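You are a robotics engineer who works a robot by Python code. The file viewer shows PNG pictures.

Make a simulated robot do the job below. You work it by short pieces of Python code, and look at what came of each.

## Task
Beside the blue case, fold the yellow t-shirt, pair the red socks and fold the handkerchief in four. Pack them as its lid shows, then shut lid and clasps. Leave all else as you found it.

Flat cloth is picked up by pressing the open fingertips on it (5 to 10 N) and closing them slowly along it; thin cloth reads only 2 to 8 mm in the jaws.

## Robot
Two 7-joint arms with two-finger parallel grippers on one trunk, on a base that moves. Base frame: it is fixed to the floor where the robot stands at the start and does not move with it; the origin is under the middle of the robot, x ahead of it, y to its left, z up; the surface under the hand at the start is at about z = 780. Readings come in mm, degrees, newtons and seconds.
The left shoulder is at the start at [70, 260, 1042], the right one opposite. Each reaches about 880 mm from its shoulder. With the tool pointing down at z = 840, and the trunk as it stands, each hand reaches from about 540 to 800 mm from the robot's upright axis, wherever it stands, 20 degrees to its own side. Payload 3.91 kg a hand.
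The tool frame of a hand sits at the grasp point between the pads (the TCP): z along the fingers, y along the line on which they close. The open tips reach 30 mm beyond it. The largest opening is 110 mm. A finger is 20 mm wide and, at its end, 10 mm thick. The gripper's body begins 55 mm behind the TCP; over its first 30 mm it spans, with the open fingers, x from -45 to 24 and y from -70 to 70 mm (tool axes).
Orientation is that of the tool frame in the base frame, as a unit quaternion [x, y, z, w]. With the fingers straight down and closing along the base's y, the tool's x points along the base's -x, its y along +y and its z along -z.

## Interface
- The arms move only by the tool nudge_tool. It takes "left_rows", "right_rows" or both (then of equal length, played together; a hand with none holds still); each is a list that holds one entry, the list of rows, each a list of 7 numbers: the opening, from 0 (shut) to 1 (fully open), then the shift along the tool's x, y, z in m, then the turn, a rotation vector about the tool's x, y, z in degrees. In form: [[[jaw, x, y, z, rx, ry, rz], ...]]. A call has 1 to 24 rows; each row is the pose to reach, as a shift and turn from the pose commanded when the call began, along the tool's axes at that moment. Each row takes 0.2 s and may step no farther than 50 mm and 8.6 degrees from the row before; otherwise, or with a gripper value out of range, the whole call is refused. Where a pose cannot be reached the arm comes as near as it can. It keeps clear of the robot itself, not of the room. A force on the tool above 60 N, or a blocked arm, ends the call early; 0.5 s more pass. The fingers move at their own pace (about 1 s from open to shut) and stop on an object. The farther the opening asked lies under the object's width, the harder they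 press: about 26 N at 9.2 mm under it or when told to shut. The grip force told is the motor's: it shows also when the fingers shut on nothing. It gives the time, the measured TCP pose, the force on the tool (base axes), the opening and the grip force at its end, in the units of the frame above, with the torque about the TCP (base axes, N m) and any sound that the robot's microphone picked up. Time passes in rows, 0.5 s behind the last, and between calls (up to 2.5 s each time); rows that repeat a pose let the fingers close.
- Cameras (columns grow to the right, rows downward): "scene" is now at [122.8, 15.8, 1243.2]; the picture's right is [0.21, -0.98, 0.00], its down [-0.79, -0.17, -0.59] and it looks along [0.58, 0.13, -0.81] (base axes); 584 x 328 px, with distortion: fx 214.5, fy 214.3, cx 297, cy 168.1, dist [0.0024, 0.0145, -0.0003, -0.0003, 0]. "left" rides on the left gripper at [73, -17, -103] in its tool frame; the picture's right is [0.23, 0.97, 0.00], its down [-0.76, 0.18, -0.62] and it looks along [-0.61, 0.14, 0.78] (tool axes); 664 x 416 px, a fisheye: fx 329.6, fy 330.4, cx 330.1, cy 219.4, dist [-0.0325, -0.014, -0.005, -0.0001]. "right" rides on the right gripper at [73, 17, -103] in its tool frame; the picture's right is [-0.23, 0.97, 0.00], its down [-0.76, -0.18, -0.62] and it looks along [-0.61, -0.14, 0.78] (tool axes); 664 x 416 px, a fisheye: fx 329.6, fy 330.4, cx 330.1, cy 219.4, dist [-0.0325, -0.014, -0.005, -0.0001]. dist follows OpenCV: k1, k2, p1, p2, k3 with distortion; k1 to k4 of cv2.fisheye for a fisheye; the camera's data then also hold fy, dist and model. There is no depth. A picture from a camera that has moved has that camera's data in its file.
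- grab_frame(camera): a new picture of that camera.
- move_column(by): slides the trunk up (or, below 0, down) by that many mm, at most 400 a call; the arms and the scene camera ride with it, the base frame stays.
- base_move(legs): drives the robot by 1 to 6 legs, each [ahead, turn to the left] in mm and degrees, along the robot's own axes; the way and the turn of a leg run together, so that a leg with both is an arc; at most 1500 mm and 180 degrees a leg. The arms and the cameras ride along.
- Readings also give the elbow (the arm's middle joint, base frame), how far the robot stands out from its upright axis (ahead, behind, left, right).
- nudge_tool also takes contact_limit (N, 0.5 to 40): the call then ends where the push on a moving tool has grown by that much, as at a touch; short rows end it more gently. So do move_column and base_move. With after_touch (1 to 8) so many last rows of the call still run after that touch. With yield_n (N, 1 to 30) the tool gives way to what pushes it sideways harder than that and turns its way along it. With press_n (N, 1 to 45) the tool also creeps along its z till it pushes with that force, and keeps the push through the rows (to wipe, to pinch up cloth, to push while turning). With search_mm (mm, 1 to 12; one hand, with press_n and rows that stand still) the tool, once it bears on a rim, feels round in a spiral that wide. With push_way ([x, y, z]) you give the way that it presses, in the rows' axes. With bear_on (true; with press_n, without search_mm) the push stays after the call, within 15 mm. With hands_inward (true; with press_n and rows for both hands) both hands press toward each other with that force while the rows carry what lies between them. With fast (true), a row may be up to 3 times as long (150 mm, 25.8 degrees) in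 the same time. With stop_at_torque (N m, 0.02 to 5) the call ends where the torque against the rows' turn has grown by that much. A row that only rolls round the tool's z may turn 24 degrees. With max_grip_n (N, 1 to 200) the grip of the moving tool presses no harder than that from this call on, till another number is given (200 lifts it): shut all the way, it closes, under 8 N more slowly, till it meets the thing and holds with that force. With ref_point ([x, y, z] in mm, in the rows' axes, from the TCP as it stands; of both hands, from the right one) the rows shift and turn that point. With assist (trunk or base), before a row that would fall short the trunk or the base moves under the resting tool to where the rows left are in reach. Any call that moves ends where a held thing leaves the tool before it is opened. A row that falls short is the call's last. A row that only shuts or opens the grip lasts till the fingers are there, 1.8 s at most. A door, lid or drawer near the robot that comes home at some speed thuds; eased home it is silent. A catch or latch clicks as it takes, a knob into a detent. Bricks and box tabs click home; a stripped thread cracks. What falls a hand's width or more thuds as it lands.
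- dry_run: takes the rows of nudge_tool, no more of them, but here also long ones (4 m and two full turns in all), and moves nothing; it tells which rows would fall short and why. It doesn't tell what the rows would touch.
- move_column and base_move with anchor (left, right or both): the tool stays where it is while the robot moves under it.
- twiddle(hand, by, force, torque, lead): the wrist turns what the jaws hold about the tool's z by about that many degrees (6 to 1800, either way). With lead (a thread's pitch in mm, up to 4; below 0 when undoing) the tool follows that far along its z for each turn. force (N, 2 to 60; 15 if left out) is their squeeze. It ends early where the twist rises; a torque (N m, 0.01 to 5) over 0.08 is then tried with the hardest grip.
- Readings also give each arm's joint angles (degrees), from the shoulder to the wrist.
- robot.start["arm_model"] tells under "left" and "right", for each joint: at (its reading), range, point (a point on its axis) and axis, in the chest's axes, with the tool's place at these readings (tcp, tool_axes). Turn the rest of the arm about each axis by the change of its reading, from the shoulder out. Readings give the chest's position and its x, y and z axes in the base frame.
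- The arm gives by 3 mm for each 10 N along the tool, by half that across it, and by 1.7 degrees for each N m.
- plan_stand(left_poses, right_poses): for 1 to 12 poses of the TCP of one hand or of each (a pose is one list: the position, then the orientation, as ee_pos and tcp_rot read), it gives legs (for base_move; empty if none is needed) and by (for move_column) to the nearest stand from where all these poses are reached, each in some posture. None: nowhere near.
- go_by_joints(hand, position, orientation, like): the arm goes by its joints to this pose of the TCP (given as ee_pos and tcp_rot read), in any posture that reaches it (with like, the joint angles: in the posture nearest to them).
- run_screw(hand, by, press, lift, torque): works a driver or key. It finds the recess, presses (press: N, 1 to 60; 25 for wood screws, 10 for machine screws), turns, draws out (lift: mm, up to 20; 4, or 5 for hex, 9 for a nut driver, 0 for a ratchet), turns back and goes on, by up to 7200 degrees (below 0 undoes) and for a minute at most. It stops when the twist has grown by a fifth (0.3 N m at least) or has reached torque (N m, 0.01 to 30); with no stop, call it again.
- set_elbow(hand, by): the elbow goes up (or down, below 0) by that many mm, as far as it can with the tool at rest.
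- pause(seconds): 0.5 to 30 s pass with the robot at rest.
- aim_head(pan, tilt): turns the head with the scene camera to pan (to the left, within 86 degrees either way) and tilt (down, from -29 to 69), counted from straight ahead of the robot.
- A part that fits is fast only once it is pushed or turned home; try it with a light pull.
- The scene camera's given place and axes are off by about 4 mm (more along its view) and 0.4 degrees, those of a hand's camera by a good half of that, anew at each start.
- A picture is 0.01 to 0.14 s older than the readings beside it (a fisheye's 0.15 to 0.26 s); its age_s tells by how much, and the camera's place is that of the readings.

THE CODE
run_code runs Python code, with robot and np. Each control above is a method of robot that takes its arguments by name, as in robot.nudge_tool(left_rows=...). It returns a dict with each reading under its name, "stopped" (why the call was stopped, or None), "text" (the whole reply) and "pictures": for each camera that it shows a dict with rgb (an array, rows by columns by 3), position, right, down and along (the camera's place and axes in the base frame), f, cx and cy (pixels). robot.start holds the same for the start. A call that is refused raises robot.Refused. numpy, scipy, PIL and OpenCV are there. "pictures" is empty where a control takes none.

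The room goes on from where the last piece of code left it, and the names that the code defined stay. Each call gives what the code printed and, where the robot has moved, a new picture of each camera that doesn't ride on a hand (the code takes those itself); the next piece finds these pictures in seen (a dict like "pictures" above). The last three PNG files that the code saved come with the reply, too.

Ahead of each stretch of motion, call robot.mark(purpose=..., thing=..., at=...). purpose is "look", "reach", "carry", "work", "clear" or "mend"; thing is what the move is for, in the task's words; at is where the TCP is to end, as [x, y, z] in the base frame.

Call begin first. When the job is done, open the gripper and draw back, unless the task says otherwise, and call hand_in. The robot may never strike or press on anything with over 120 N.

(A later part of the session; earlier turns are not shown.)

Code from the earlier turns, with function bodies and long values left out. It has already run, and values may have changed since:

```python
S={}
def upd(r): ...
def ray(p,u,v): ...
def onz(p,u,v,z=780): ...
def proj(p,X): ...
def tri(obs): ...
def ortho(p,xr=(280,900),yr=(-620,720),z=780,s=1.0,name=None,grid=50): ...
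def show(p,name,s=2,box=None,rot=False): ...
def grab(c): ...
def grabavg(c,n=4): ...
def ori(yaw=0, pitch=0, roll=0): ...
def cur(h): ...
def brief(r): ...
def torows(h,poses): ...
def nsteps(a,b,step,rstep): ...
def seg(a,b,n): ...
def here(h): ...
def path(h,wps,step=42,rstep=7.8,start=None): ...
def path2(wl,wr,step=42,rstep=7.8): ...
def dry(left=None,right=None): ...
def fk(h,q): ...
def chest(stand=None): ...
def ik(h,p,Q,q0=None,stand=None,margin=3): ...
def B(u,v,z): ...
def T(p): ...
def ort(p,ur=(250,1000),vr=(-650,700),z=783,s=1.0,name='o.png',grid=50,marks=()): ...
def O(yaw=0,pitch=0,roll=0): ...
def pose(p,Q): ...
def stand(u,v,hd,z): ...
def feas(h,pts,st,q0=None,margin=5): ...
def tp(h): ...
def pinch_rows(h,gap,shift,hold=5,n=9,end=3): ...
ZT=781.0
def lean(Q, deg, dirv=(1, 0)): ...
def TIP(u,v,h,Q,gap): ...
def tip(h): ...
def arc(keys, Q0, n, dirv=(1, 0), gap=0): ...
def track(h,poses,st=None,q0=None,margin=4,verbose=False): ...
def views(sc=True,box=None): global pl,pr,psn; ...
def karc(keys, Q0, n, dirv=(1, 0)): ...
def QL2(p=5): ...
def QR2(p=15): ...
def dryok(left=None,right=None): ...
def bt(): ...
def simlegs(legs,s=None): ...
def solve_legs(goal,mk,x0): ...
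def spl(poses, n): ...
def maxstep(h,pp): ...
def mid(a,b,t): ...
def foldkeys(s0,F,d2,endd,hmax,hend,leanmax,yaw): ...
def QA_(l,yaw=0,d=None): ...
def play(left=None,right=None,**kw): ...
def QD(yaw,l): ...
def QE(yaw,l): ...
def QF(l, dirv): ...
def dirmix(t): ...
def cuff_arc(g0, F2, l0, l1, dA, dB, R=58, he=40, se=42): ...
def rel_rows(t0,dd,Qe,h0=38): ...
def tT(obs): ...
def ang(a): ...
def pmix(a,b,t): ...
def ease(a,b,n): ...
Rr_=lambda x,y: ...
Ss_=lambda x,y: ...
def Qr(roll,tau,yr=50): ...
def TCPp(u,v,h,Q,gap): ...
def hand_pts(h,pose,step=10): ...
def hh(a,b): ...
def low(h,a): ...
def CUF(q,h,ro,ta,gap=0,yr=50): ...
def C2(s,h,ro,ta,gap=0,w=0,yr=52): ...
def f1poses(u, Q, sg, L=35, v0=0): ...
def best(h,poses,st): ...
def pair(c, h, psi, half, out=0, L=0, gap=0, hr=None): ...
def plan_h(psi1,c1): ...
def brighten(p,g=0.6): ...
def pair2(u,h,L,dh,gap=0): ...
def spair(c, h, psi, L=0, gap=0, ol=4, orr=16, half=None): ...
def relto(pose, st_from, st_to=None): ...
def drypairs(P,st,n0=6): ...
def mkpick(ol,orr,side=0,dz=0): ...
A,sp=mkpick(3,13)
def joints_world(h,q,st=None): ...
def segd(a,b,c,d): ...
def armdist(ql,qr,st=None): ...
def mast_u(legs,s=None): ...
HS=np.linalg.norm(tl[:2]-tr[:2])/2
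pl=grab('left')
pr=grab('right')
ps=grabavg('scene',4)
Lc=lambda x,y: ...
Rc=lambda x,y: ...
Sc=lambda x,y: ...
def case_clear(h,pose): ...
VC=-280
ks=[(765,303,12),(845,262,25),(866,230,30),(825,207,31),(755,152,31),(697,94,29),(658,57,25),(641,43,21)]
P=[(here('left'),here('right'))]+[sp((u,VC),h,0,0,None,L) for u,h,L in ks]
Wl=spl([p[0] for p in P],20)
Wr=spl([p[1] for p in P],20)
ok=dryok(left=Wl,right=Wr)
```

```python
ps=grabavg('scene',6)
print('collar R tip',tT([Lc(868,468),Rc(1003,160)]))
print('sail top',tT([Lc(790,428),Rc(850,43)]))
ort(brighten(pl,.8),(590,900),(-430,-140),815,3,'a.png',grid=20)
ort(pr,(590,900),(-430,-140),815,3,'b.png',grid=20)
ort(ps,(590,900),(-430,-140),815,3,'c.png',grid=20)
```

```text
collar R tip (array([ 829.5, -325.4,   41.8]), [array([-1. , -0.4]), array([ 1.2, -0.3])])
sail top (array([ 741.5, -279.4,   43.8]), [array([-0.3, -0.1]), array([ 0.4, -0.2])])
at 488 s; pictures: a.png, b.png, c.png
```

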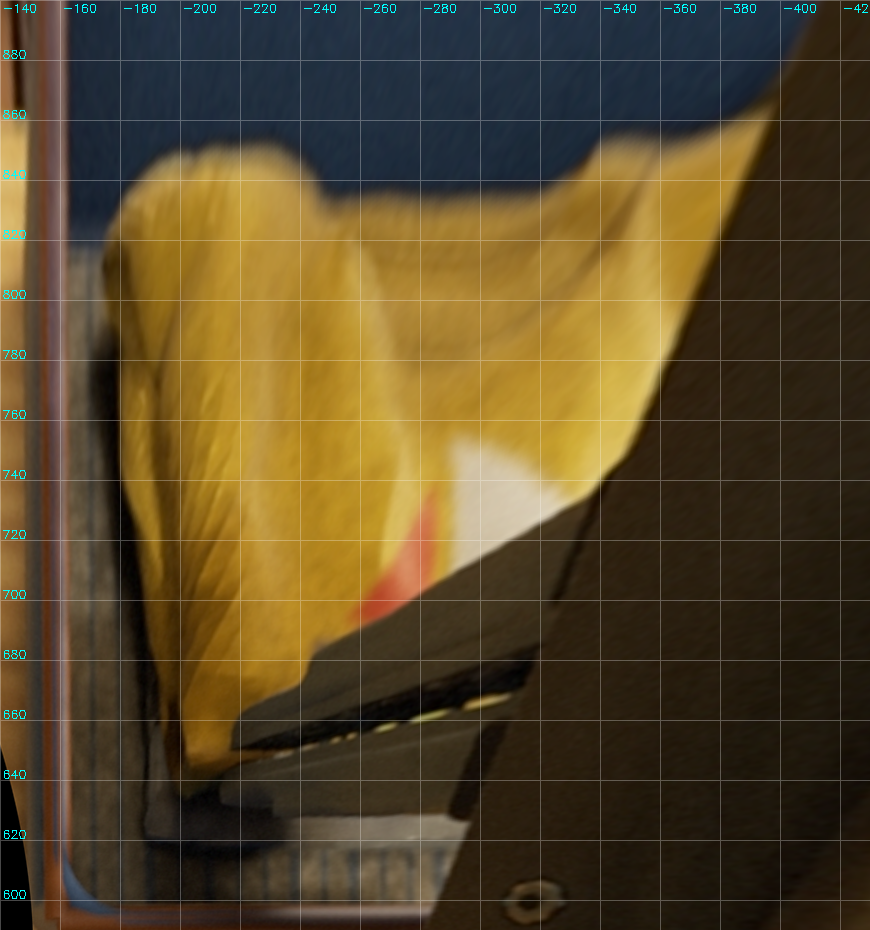

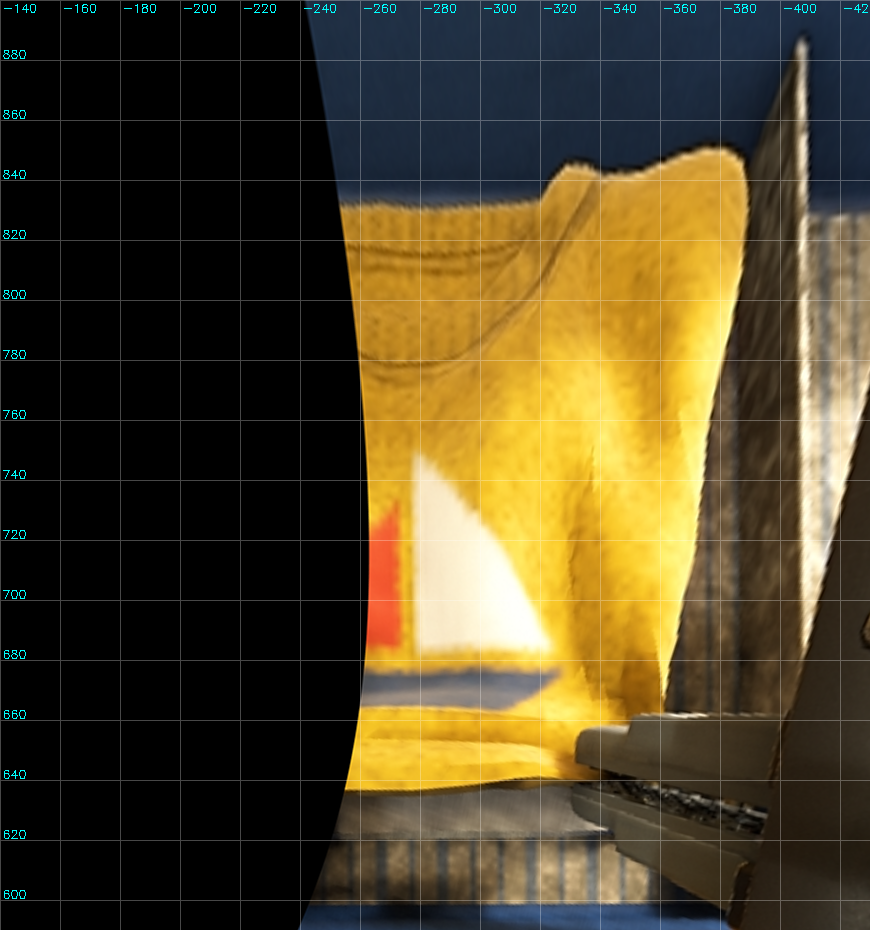

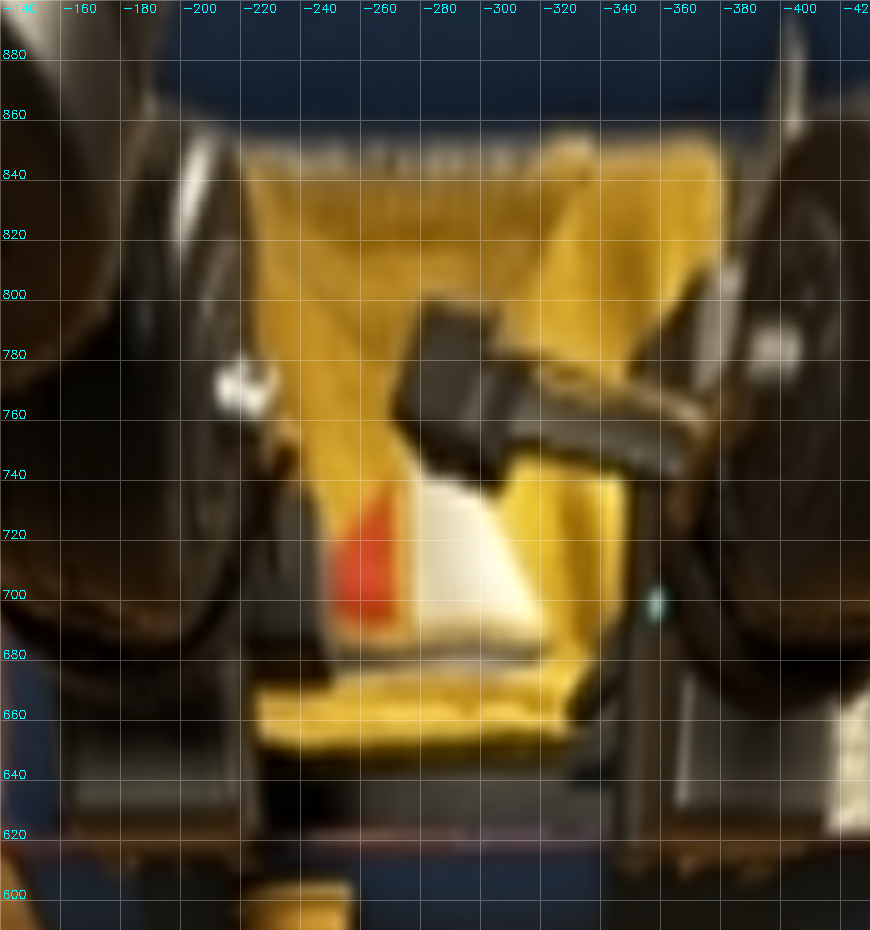

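```python
ks=[(640,43,20,10),(637,43,16,14),(632,42,11,15),(627,42,6,15),(627,56,4,18),(634,92,1,26),(650,135,0,34),(665,175,0,40)]
P=[sp((u,VC),h,0,g_,HS+max(0,h-90)*0.3,L) for u,h,L,g_ in ks]
Wl=[p[0] for p in P]; Wr=[p[1] for p in P]
ok=dryok(left=Wl,right=Wr); print(ok,[case_clear('left',w)[0] for w in Wl],[case_clear('right',w)[0] for w in Wr])
if ok[0]:
    robot.mark(purpose='clear',thing="yellow t-shirt: let go",at=[float(x) for x in Wl[-1][0]])
    r=play(left=Wl,right=Wr)
    pl=grabavg('left',3);pr=grab('right');ps=grabavg('scene',5)
    ort(brighten(pl,.8),(590,900),(-430,-140),820,3,'a.png',grid=20)
    ort(pr,(590,900),(-430,-140),820,3,'b.png',grid=20)
    show(ps,'c.png',6,(230,90,430,215))
```

```text
(True, '') [12, 10, 10, 8, 9, 20, 62, 99] [12, 10, 9, 8, 8, 19, 60, 101]
t=493.3 stopped=None
 left p=[688.5, -74.4, 985.9] q=[0.643, 0.766, -0.017, 0.019] F=[-0.2, -0.1, -0.5] gap=40.2 grip=0.0 J=[121.7, 9.1, -118.9, 94.9, -60.7, 29.6, 85.1]
 right p=[721.0, -251.1, 985.2] q=[0.639, 0.761, 0.071, -0.088] F=[0.1, -0.2, 0.0] gap=40.4 grip=0.0 J=[121.5, 18.0, -119.6, 100.7, -51.4, 27.3, -92.0]
  >left joints allow a turn about the tool's z of: [270.0, -90.0]
  >right joints allow a turn about the tool's z of: [270.0, -90.0]
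at 493 s; pictures: scene, a.png, b.png, c.png
```

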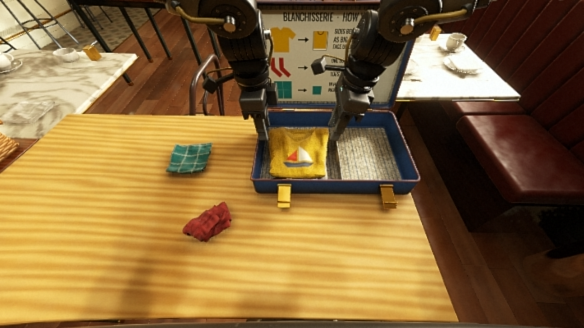

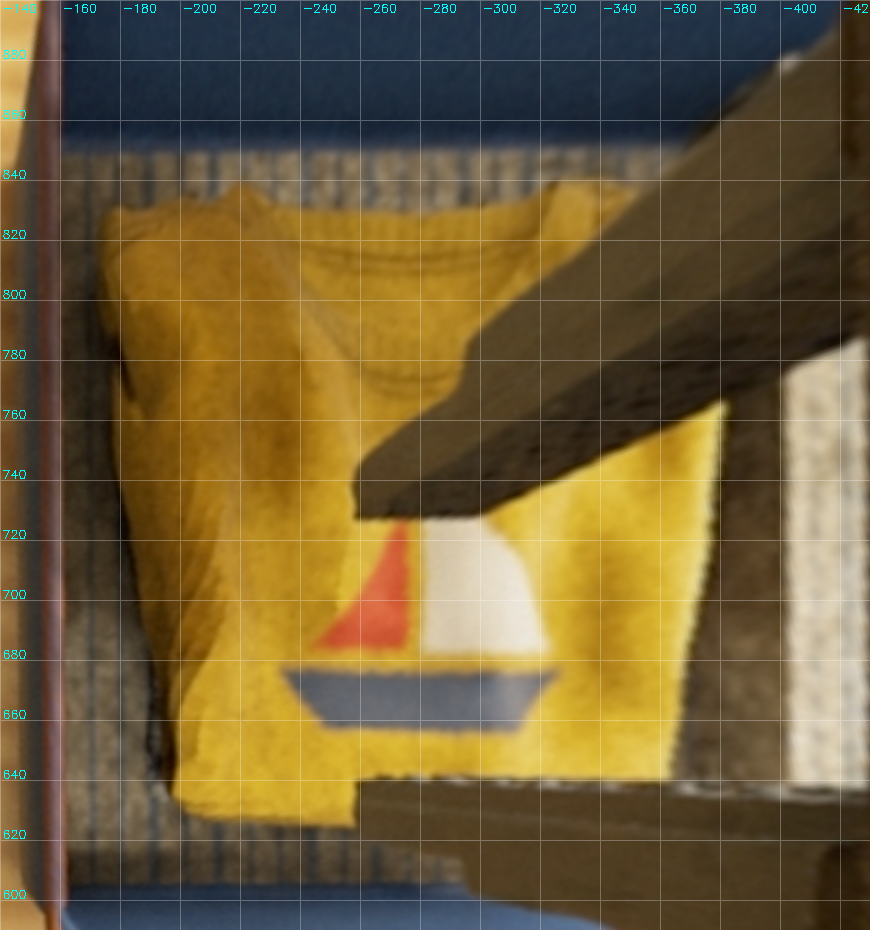

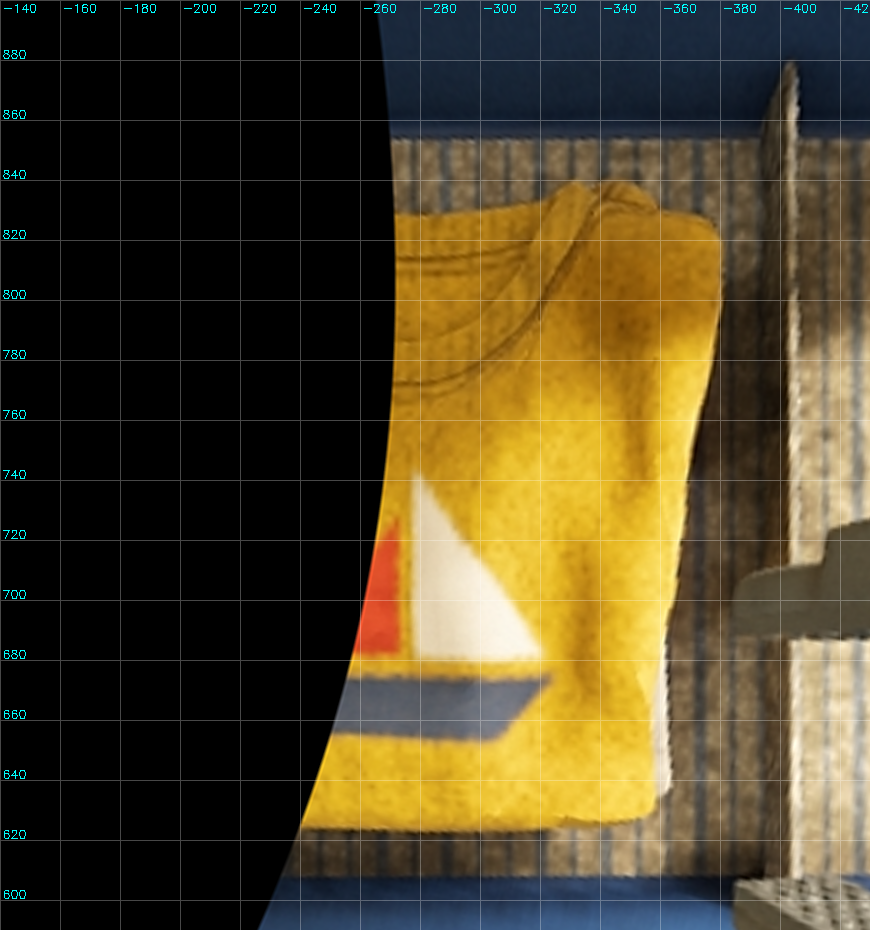

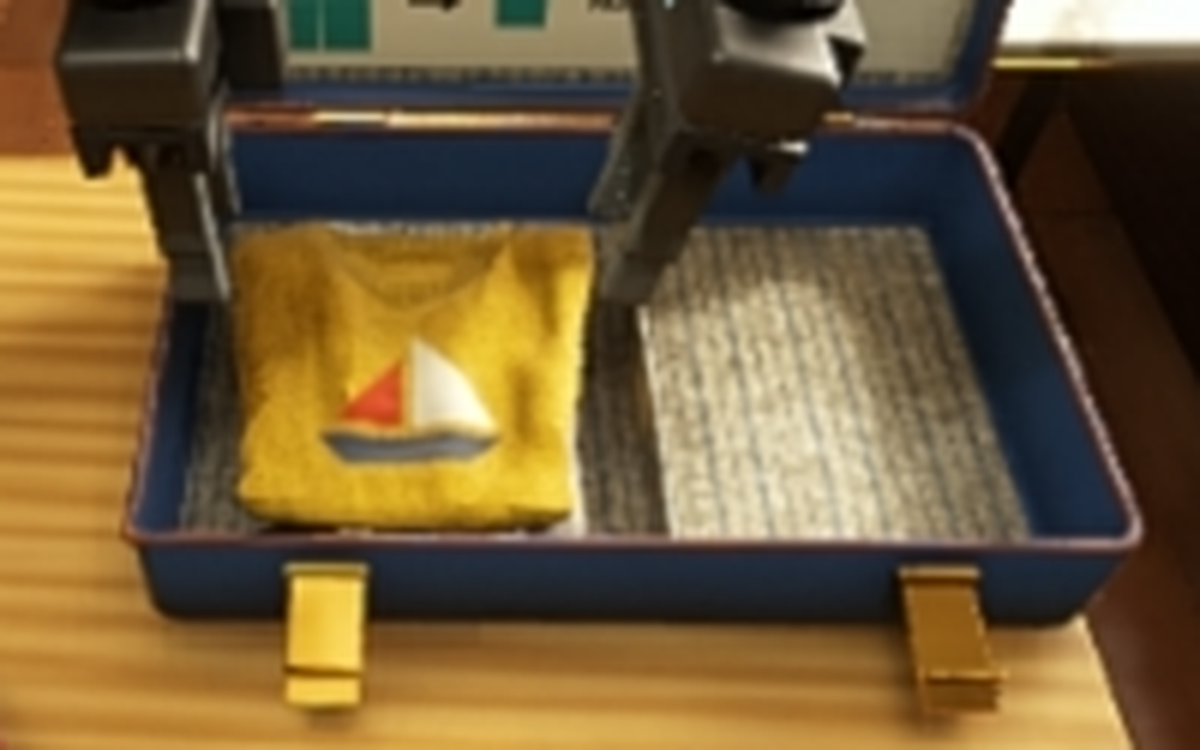

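```python
QLs=O(-90,-2); QRs=O(270,2)
def tuck(dv,h,u=790): return (TIP(u,-168-dv,h,QLs,50),TIP(u,-390+dv,h,QRs,50))
P=[(here('left'),here('right')),tuck(8,150,740),tuck(1,100,785),tuck(0,62)]
Wl=spl([p[0] for p in P],6); Wr=spl([p[1] for p in P],6)
E=[tuck(0,38),tuck(0,16),tuck(6,16),tuck(12,20),tuck(18,22),tuck(23,23),tuck(16,34),tuck(12,70),tuck(15,115,775),tuck(20,160,750)]
ok=dryok(left=Wl+[p[0] for p in E],right=Wr+[p[1] for p in E]); print(ok,[case_clear('left',p[0]) for p in E[:3]],[case_clear('right',p[1]) for p in E[:3]])
if ok[0]:
    robot.mark(purpose='work',thing="yellow t-shirt: square its shoulders to the white one",at=[float(x) for x in E[5][0][0]])
    r=play(left=Wl,right=Wr)
    print(tip('left'),tip('right'))
    pl=grab('left');pr=grab('right')
    show(brighten(pl,.8),'a.png',1.8); show(pr,'b.png',1.8)
    ort(brighten(pl,.8),(700,880),(-260,-110),860,5,'c.png',grid=10)
```

```text
(True, '') [(2, 145, 36), (2, 138, 30), (8, 138, 30)] [(47, 160, 36), (29, 154, 30), (29, 156, 30)]
t=496.0 stopped=None
 left p=[807.1, -29.2, 873.5] q=[0.643, 0.766, 0.012, -0.013] F=[0.1, 0.0, 0.0] gap=50.2 grip=0.0 J=[102.5, -5.0, -130.9, 49.8, -65.6, 34.6, 56.6]
 right p=[845.4, -245.3, 873.3] q=[0.641, 0.767, -0.01, 0.012] F=[-0.1, -0.2, 0.1] gap=50.1 grip=0.1 J=[103.0, -2.2, -129.5, 53.4, -65.5, 32.7, -121.1]
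  >left joints allow a turn about the tool's z of: [240.0, -130.0]
  >right joints allow a turn about the tool's z of: [300.0, -60.0]
[ 789.8 -167.8   62.5] [ 790.  -389.3   62.3]
at 496 s; pictures: scene, a.png, b.png, c.png
```

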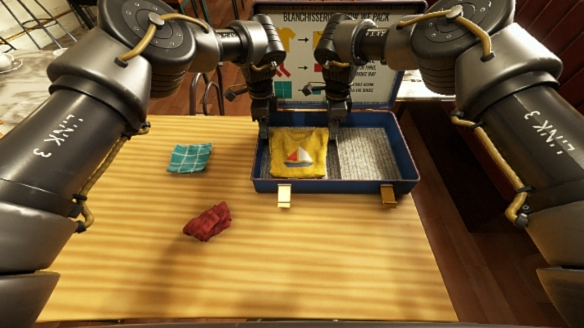

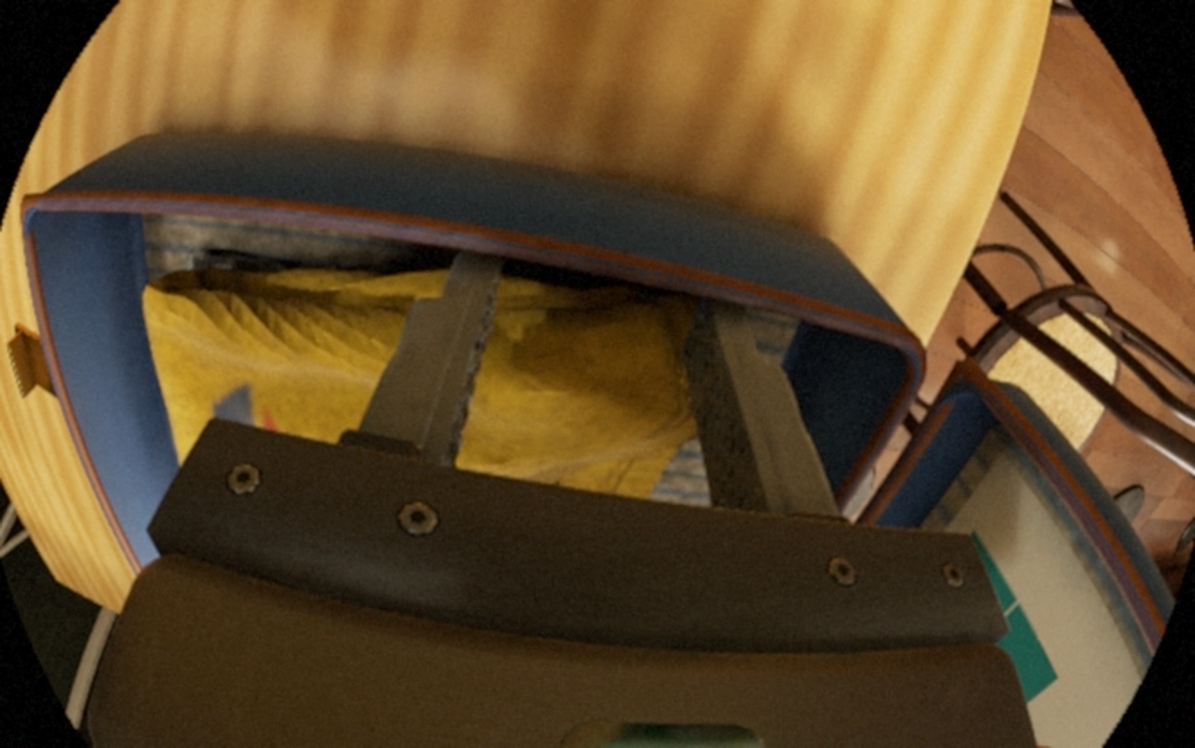

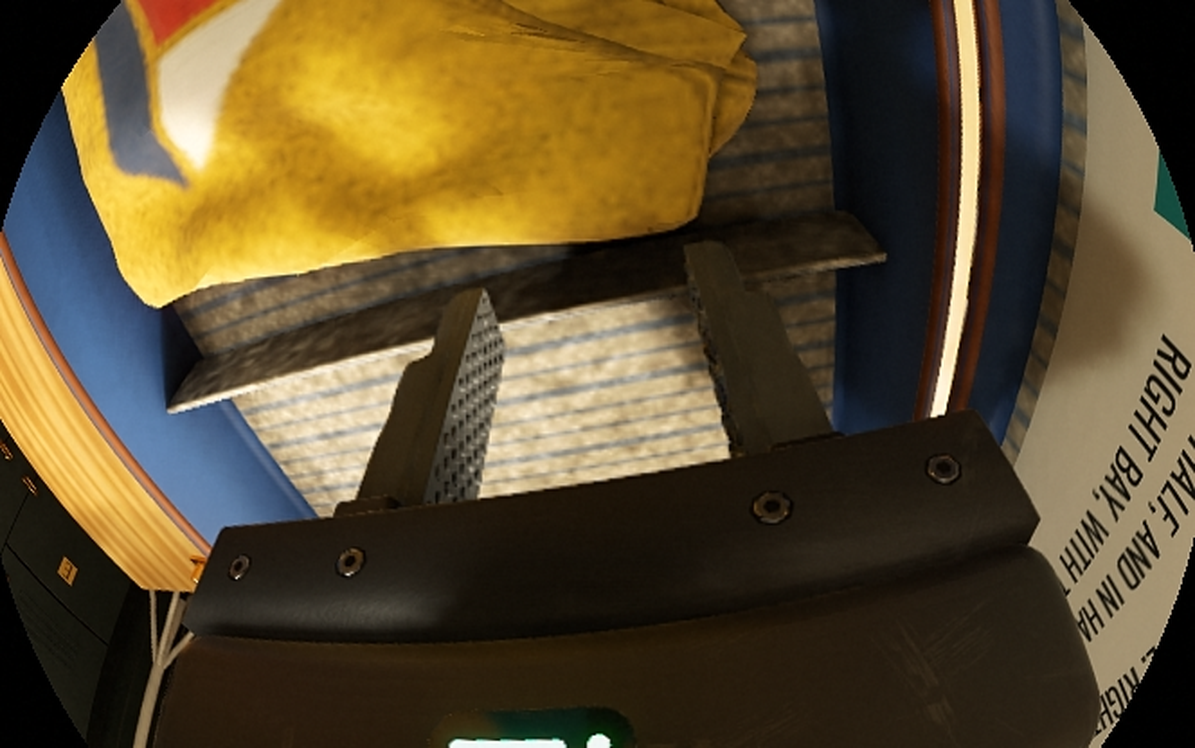

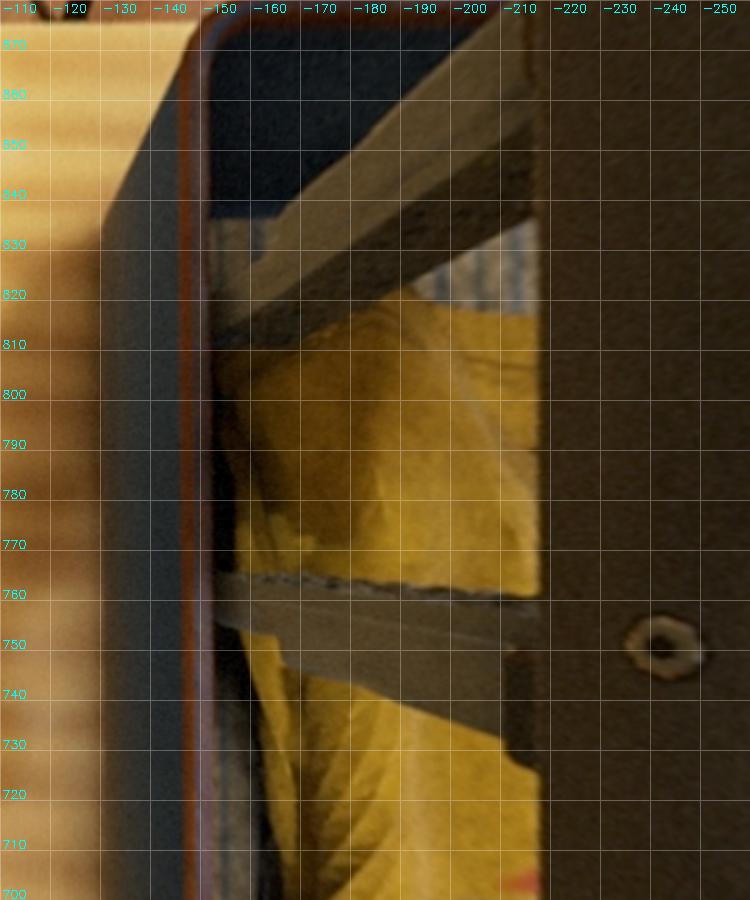

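```python
def tuck(dv,h,u=785): return (TIP(u,-166-dv*1.08,h,QLs,50),TIP(u,-389.5+dv,h,QRs,50))
E=[tuck(0,38),tuck(0,17),tuck(6,17),tuck(12,20),tuck(17,22),tuck(21,23),tuck(14,32),tuck(10,68),tuck(12,112,770),tuck(10,160,740)]
r=play(left=[p[0] for p in E],right=[p[1] for p in E])
pl=grabavg('left',3);pr=grab('right');ps=grabavg('scene',5)
ort(brighten(pl,.8),(590,900),(-430,-140),815,3,'a.png',grid=20)
ort(pr,(590,900),(-430,-140),815,3,'b.png',grid=20)
show(ps,'c.png',6,(230,90,430,215))
```

```text
t=498.8 stopped=None
 left p=[759.9, -46.8, 970.7] q=[0.643, 0.766, 0.012, -0.013] F=[-0.3, -0.1, -0.2] gap=50.2 grip=0.1 J=[114.1, 1.5, -120.1, 69.0, -73.3, 31.8, 64.3]
 right p=[794.3, -243.5, 970.2] q=[0.643, 0.765, -0.012, 0.014] F=[0.1, -0.2, -0.1] gap=50.1 grip=0.0 J=[114.6, 3.2, -120.3, 71.6, -72.6, 31.4, -112.7]
  >left joints allow a turn about the tool's z of: [250.0, -110.0]
  >right joints allow a turn about the tool's z of: [290.0, -70.0]
at 499 s; pictures: scene, a.png, b.png, c.png
```

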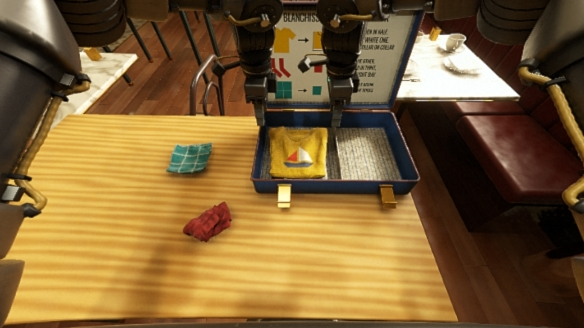

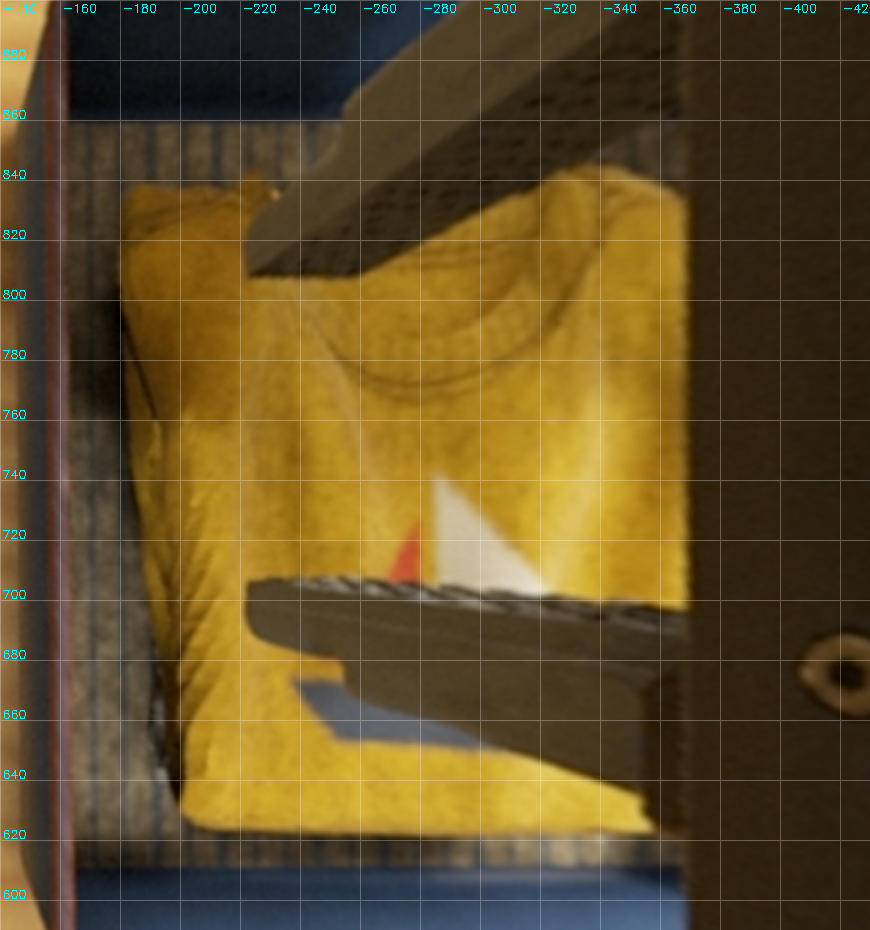

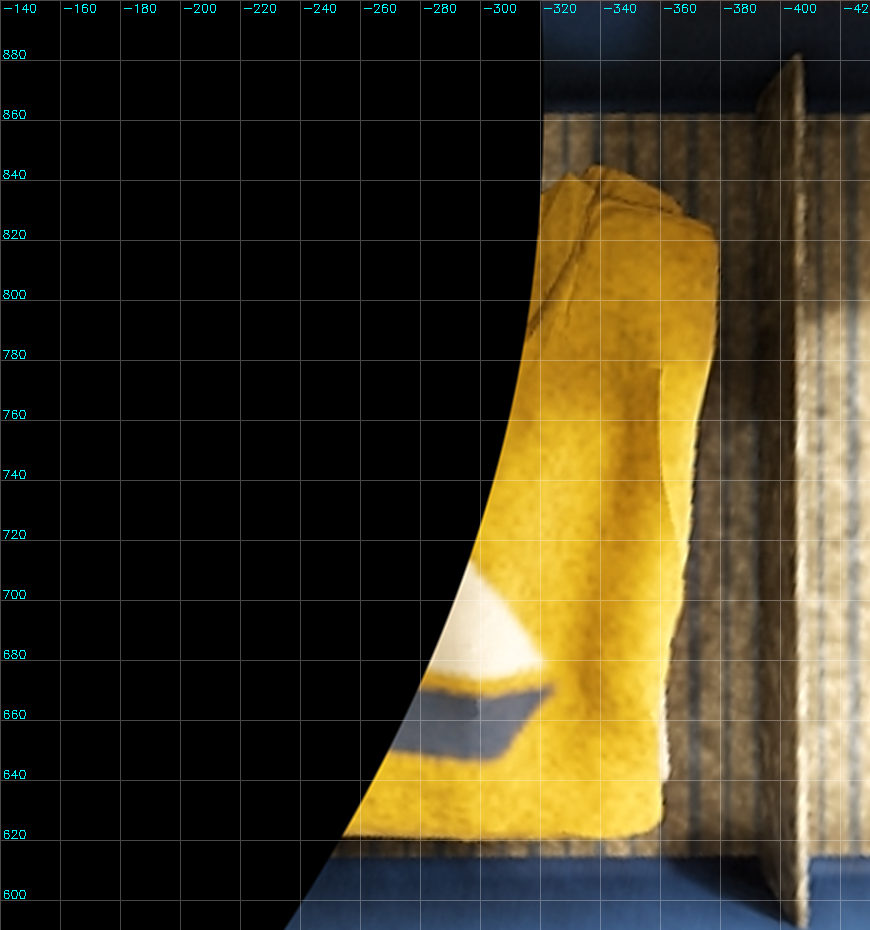

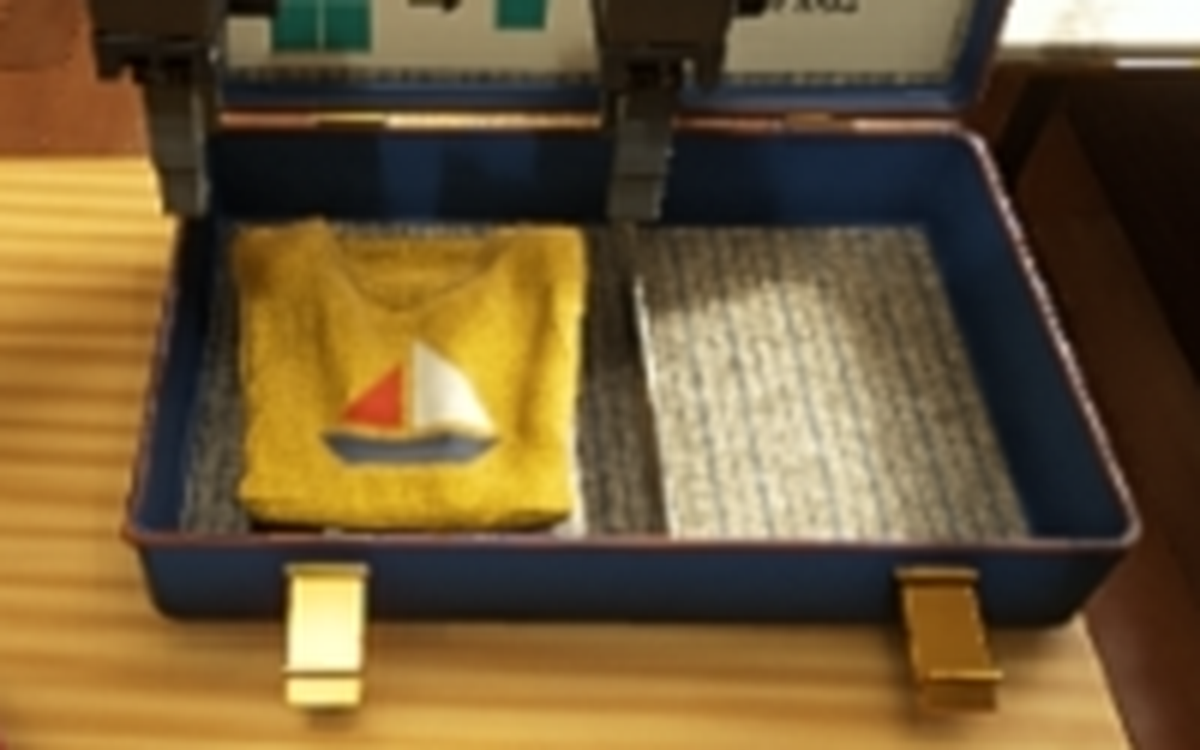

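```python
b=bt(); stP=(b[0],b[1],30.); stB=(b[0],b[1],-20.)
sk=np.array([490.,-43.]); hk=np.array([664.,78.])
QS=QF(0,ang(146)); QH=O(270,0)
aH=relto(TIP(sk[0],sk[1],150,QS,80),stP); bH=relto(TIP(hk[0],hk[1],150,QH,30),stP)
Wl=ease(here('left'),aH,8); Wr=ease(here('right'),bH,8)
E=[(TIP(sk[0],sk[1],h,QS,80),TIP(hk[0],hk[1],h,QH,30)) for h in (100,50,3,60,120)]
print([round(hh(x,y)) for x,y in zip(Wl,Wr)])
print(dryok(left=Wl+[relto(e[0],stP) for e in E],right=Wr+[relto(e[1],stP) for e in E]))
st=stand(b[0],b[1],-20,1134)
print(best('left',[TIP(650,-497,h,O(-90,0),0) for h in (160,5)],st)[1],track('right',[TIP(u,-497,h,lean(O(270,0),L,(-1,0)),0) for u,h,L in ((780,240,0),(868,125,35),(800,70,35),(742,18,30),(705,18,10))],st,np.array(S['right_joint angles'])))
```

```text
[39, 19, 11, 10, 5, 12, 29, 51]
(False, "right hand would fall short: row 7, 8, 9, 10, 11, 12, 13 (row 7: the arm would meet the robot's body; short by 9.0 mm and 2.0 degrees; no clear posture reaches the last p")
[0, 0] ([47, 0, 0, 0, 0], array([ 106.1,   -8.4, -136.3,   74.8,  -41.5,   17.7, -110.9]))
at 499 s; pictures: scene
```

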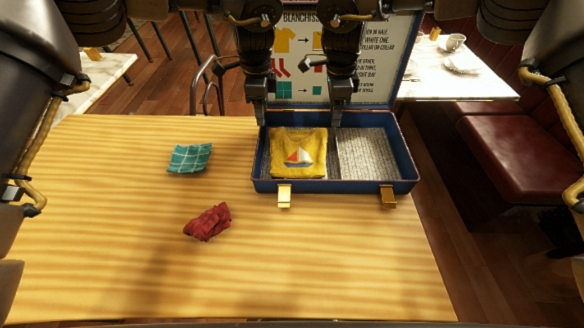

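```python
def mkap(hd):
    stP=(b[0],b[1],hd)
    aH=relto(TIP(sk[0],sk[1],150,QS,80),stP); bH=relto(TIP(hk[0],hk[1],150,QH,30),stP)
    hl,hr=here('left'),here('right')
    mL=pmix(hl,aH,0.62); mL=(mL[0]+B(0,35,0),mL[1],mL[2]); mR=pmix(hr,bH,0.3); mR=(mR[0]+B(8,-12,0),mR[1],mR[2])
    return stP,spl([hl,mL,aH],8),spl([hr,mR,bH],8)
for hd in (35,38,41):
    stP,Wl,Wr=mkap(hd)
    print(hd,[round(hh(x,y)) for x,y in zip(Wl,Wr)],dryok(left=Wl+[relto(e[0],stP) for e in E],right=Wr+[relto(e[1],stP) for e in E]))
for hd in (-10,-13,-16):
    stB=(b[0],b[1],hd)
    Wr=[TIP(u,-497,h,lean(O(270,0),L,(-1,0)),0) for u,h,L in ((740,230,5),(800,190,20),(868,125,35),(800,70,35),(742,18,30),(705,18,10))]
    away=TIP(600,-150,160,O(-90,0),0)
    print(hd,'R',dryok(left=[relto(away,stB)]*6,right=[relto(w,stB) for w in Wr]))
    Wl=[TIP(650,v,h,O(-90,0),0) for v,h in ((-380,170),(-497,160),(-497,80),(-497,5))]
    away=TIP(680,-700,240,O(270,0),0)
    print(hd,'L',dryok(left=[relto(w,stB) for w in Wl],right=[relto(away,stB)]*4))
```

```text
35 [54, 52, 55, 70, 60, 41, 43, 51] (True, '')
38 [51, 47, 51, 70, 54, 42, 44, 51] (True, '')
41 [47, 41, 48, 68, 48, 43, 45, 51] (True, '')
-10 R (True, '')
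-10 L (False, 'left hand would fall short: row 2, 3, 4 (row 2: joint 2 at its end (1 is at the shoulder); short by 17.0 mm and 0.0 degrees; no clear posture reaches the last pose from h')
-13 R (True, '')
-13 L (True, '')
-16 R (True, '')
-16 L (True, '')
at 499 s; pictures: scene
```

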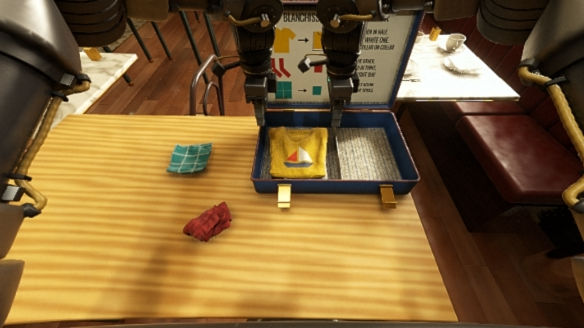

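```python
stP,Wl,Wr=mkap(36)
robot.mark(purpose='reach',thing="red socks and handkerchief",at=[float(x) for x in B(sk[0],sk[1],ZT+180)])
r=play(left=Wl,right=Wr)
r=robot.base_move(legs=[[0,36-bt()[2]]]); upd(r); brief(r); print(bt(),tip('left'),tip('right'))
pl=grabavg('left',3);pr=grabavg('right',2)
ort(brighten(pl,.8),(410,580),(-130,50),800,5,'a.png',grid=20)
ort(pr,(620,820),(-20,180),787,4.5,'b.png',grid=20)
show(pl,'c.png',1.8)
```

```text
t=500.9 stopped=None
 left p=[605.0, -190.3, 961.6] q=[0.49, 0.872, 0.0, 0.0] F=[-0.5, 0.1, -0.4] gap=80.2 grip=0.1 J=[116.0, -1.9, -103.9, 105.0, -68.9, 21.3, 127.9]
 right p=[813.3, -152.9, 961.0] q=[0.843, 0.538, 0.001, 0.0] F=[0.1, -0.3, 0.1] gap=30.1 grip=0.1 J=[109.4, -15.2, -129.9, 41.9, -72.4, 45.6, -86.4]
  >left joints allow a turn about the tool's z of: [310.0, -40.0]
  >right joints allow a turn about the tool's z of: [40.0, -110.0]
t=503.1 stopped=None
 left p=[487.1, 44.7, 961.1] q=[0.202, 0.979, 0.0, 0.001] F=[-0.2, -0.2, -0.2] gap=80.2 grip=0.0 J=[115.9, -1.9, -103.9, 105.0, -68.8, 21.2, 127.8]
 right p=[635.3, 195.5, 960.8] q=[0.638, 0.77, 0.001, -0.001] F=[0.2, -0.5, 0.3] gap=30.1 grip=0.0 J=[109.4, -15.0, -129.7, 42.2, -72.3, 45.3, -86.4]
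[ 134.7 -285.6   36.6] [487.5 -40.6 150.1] [659.6  82.3 149.8]
at 503 s; pictures: scene, a.png, b.png, c.png
```

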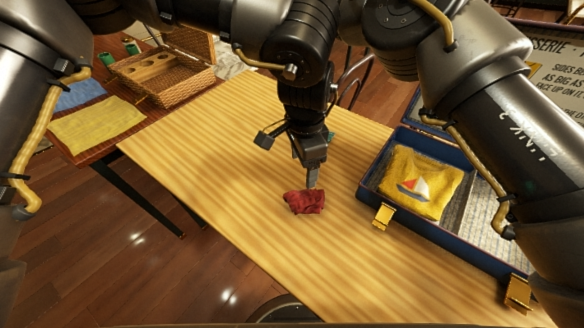

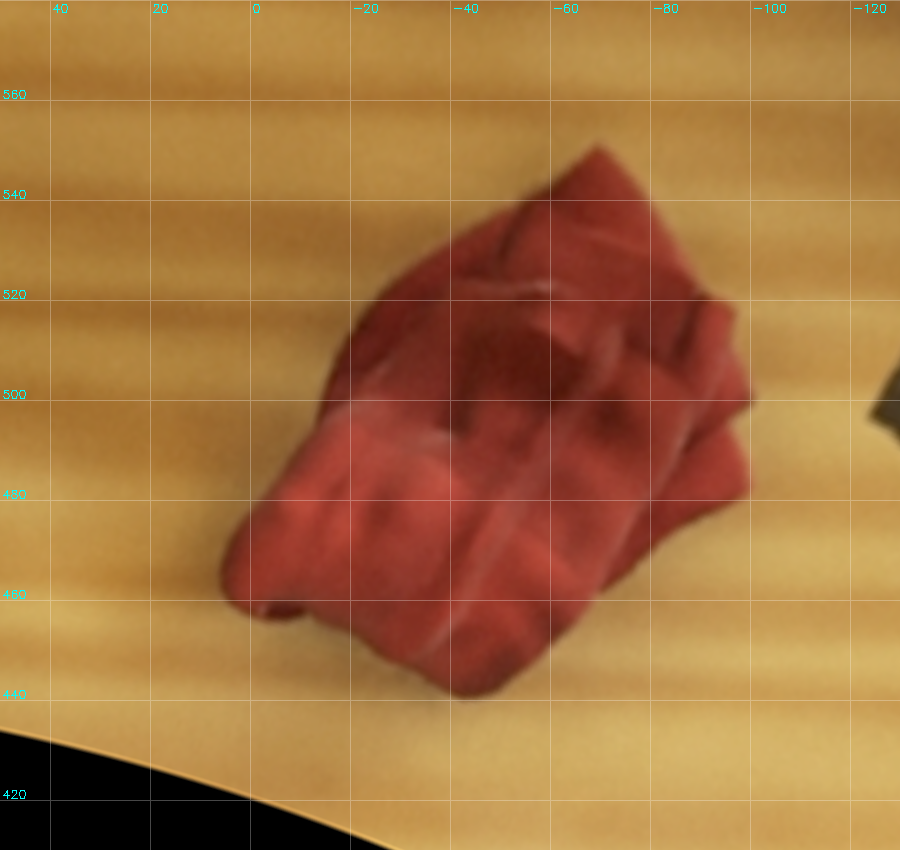

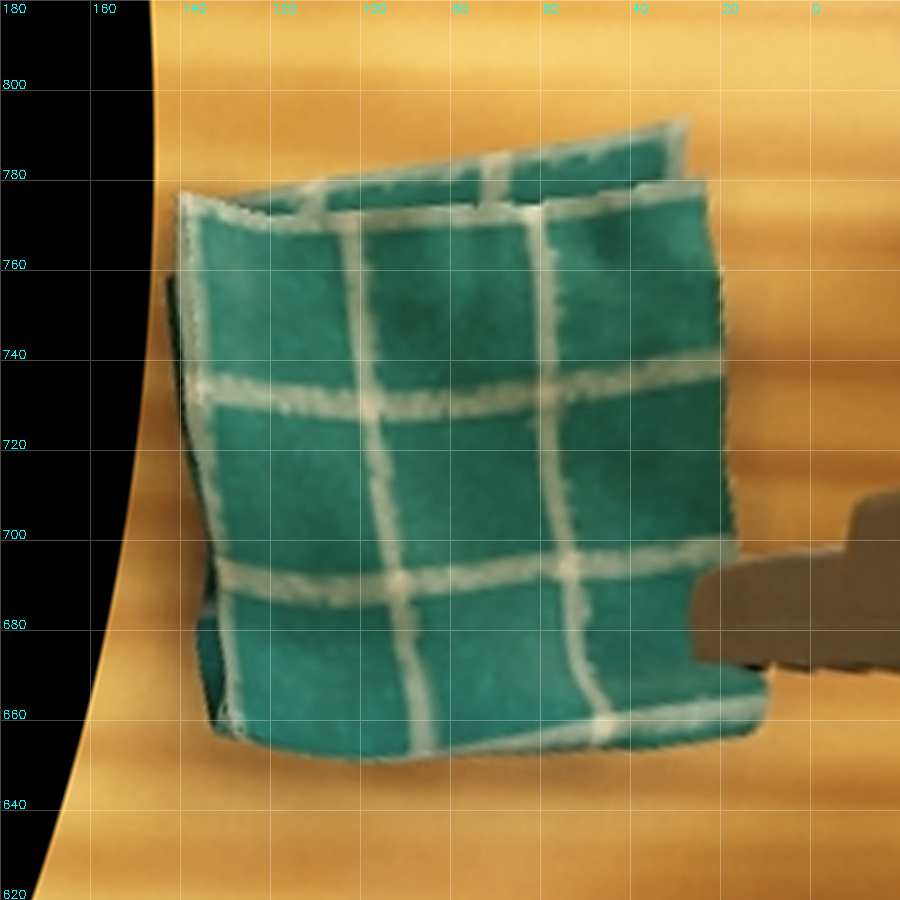

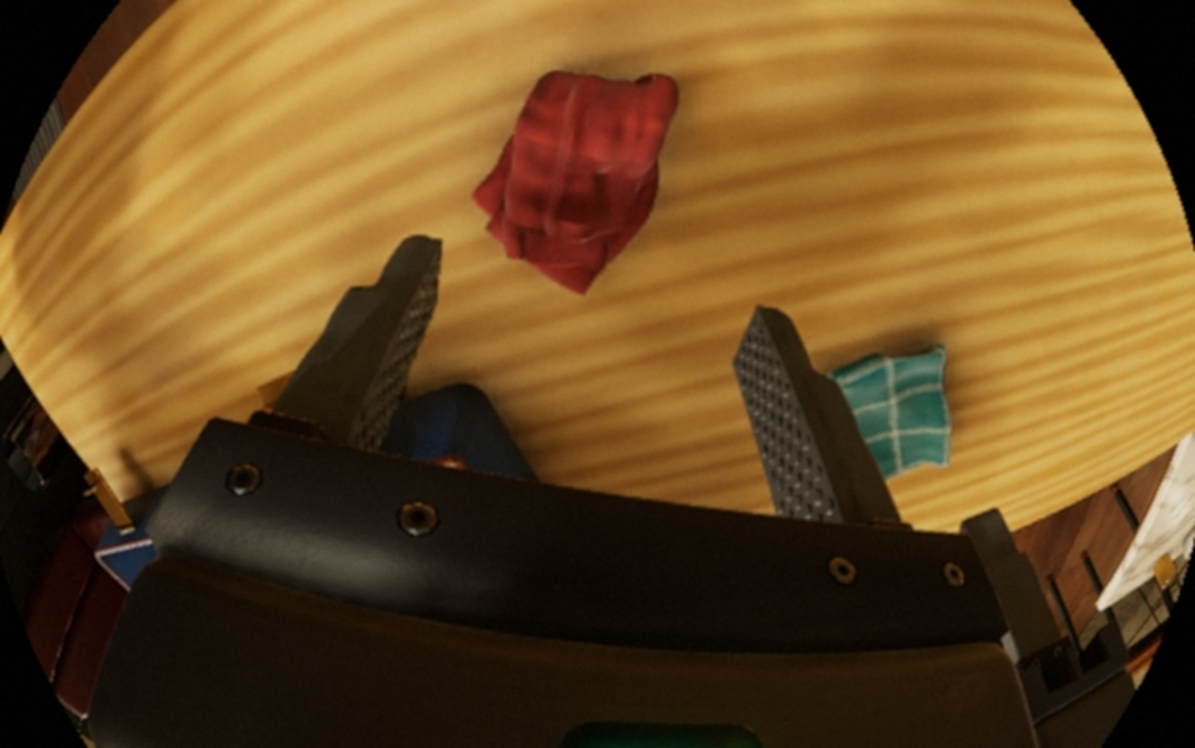

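```python
QS=QF(0,ang(143))
a=TIP(492,-46,12,QS,80); bb=TIP(659.5,78,10,QH,30)
Wl=ease(here('left'),a,6); Wr=ease(here('right'),bb,6)
ok=dryok(left=Wl,right=Wr); print(ok)
if ok[0]:
    robot.mark(purpose='reach',thing="red socks and handkerchief",at=[float(x) for x in a[0]])
    r=play(left=Wl,right=Wr)
    r=play(left=pinch_rows('left',80,(0,0),hold=4,n=9),right=pinch_rows('right',30,(12,0),hold=4,n=9),press_n=7)
    print(tip('left'),tip('right'))
    pl=grab('left');pr=grab('right')
    show(pl,'a.png',1.8); show(pr,'b.png',1.8)
```

```text
(True, '')
t=504.9 stopped=None
 left p=[492.0, 40.2, 822.4] q=[0.233, 0.972, -0.001, -0.002] F=[-0.5, -0.2, -0.2] gap=80.2 grip=0.0 J=[100.8, -6.4, -114.1, 100.2, -63.4, 6.6, 122.1]
 right p=[635.7, 191.0, 821.3] q=[0.641, 0.768, 0.001, -0.001] F=[-0.1, -0.6, 0.4] gap=30.1 grip=0.1 J=[95.4, -13.1, -128.8, 43.1, -63.9, 32.0, -81.7]
  >left joints allow a turn about the tool's z of: [240.0, -50.0]
  >right joints allow a turn about the tool's z of: [60.0, -110.0]
t=508.4 stopped=None
 left p=[491.2, 39.1, 811.9] q=[0.234, 0.972, -0.002, 0.001] F=[-0.9, -0.9, 5.8] gap=13.0 grip=26.1 J=[99.4, -6.4, -114.7, 99.7, -62.9, 5.2, 121.6]
 right p=[646.4, 193.2, 812.4] q=[0.643, 0.765, 0.001, 0.001] F=[-1.5, 0.7, 7.4] gap=7.0 grip=5.9 J=[93.5, -14.7, -132.7, 37.7, -62.7, 35.4, -83.4]
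  >left joints allow a turn about the tool's z of: [240.0, -50.0]
  >right joints allow a turn about the tool's z of: [20.0, -100.0]
[490.5 -46.9   0.9] [670.2  78.    1.4]
at 508 s; pictures: scene, a.png, b.png
```

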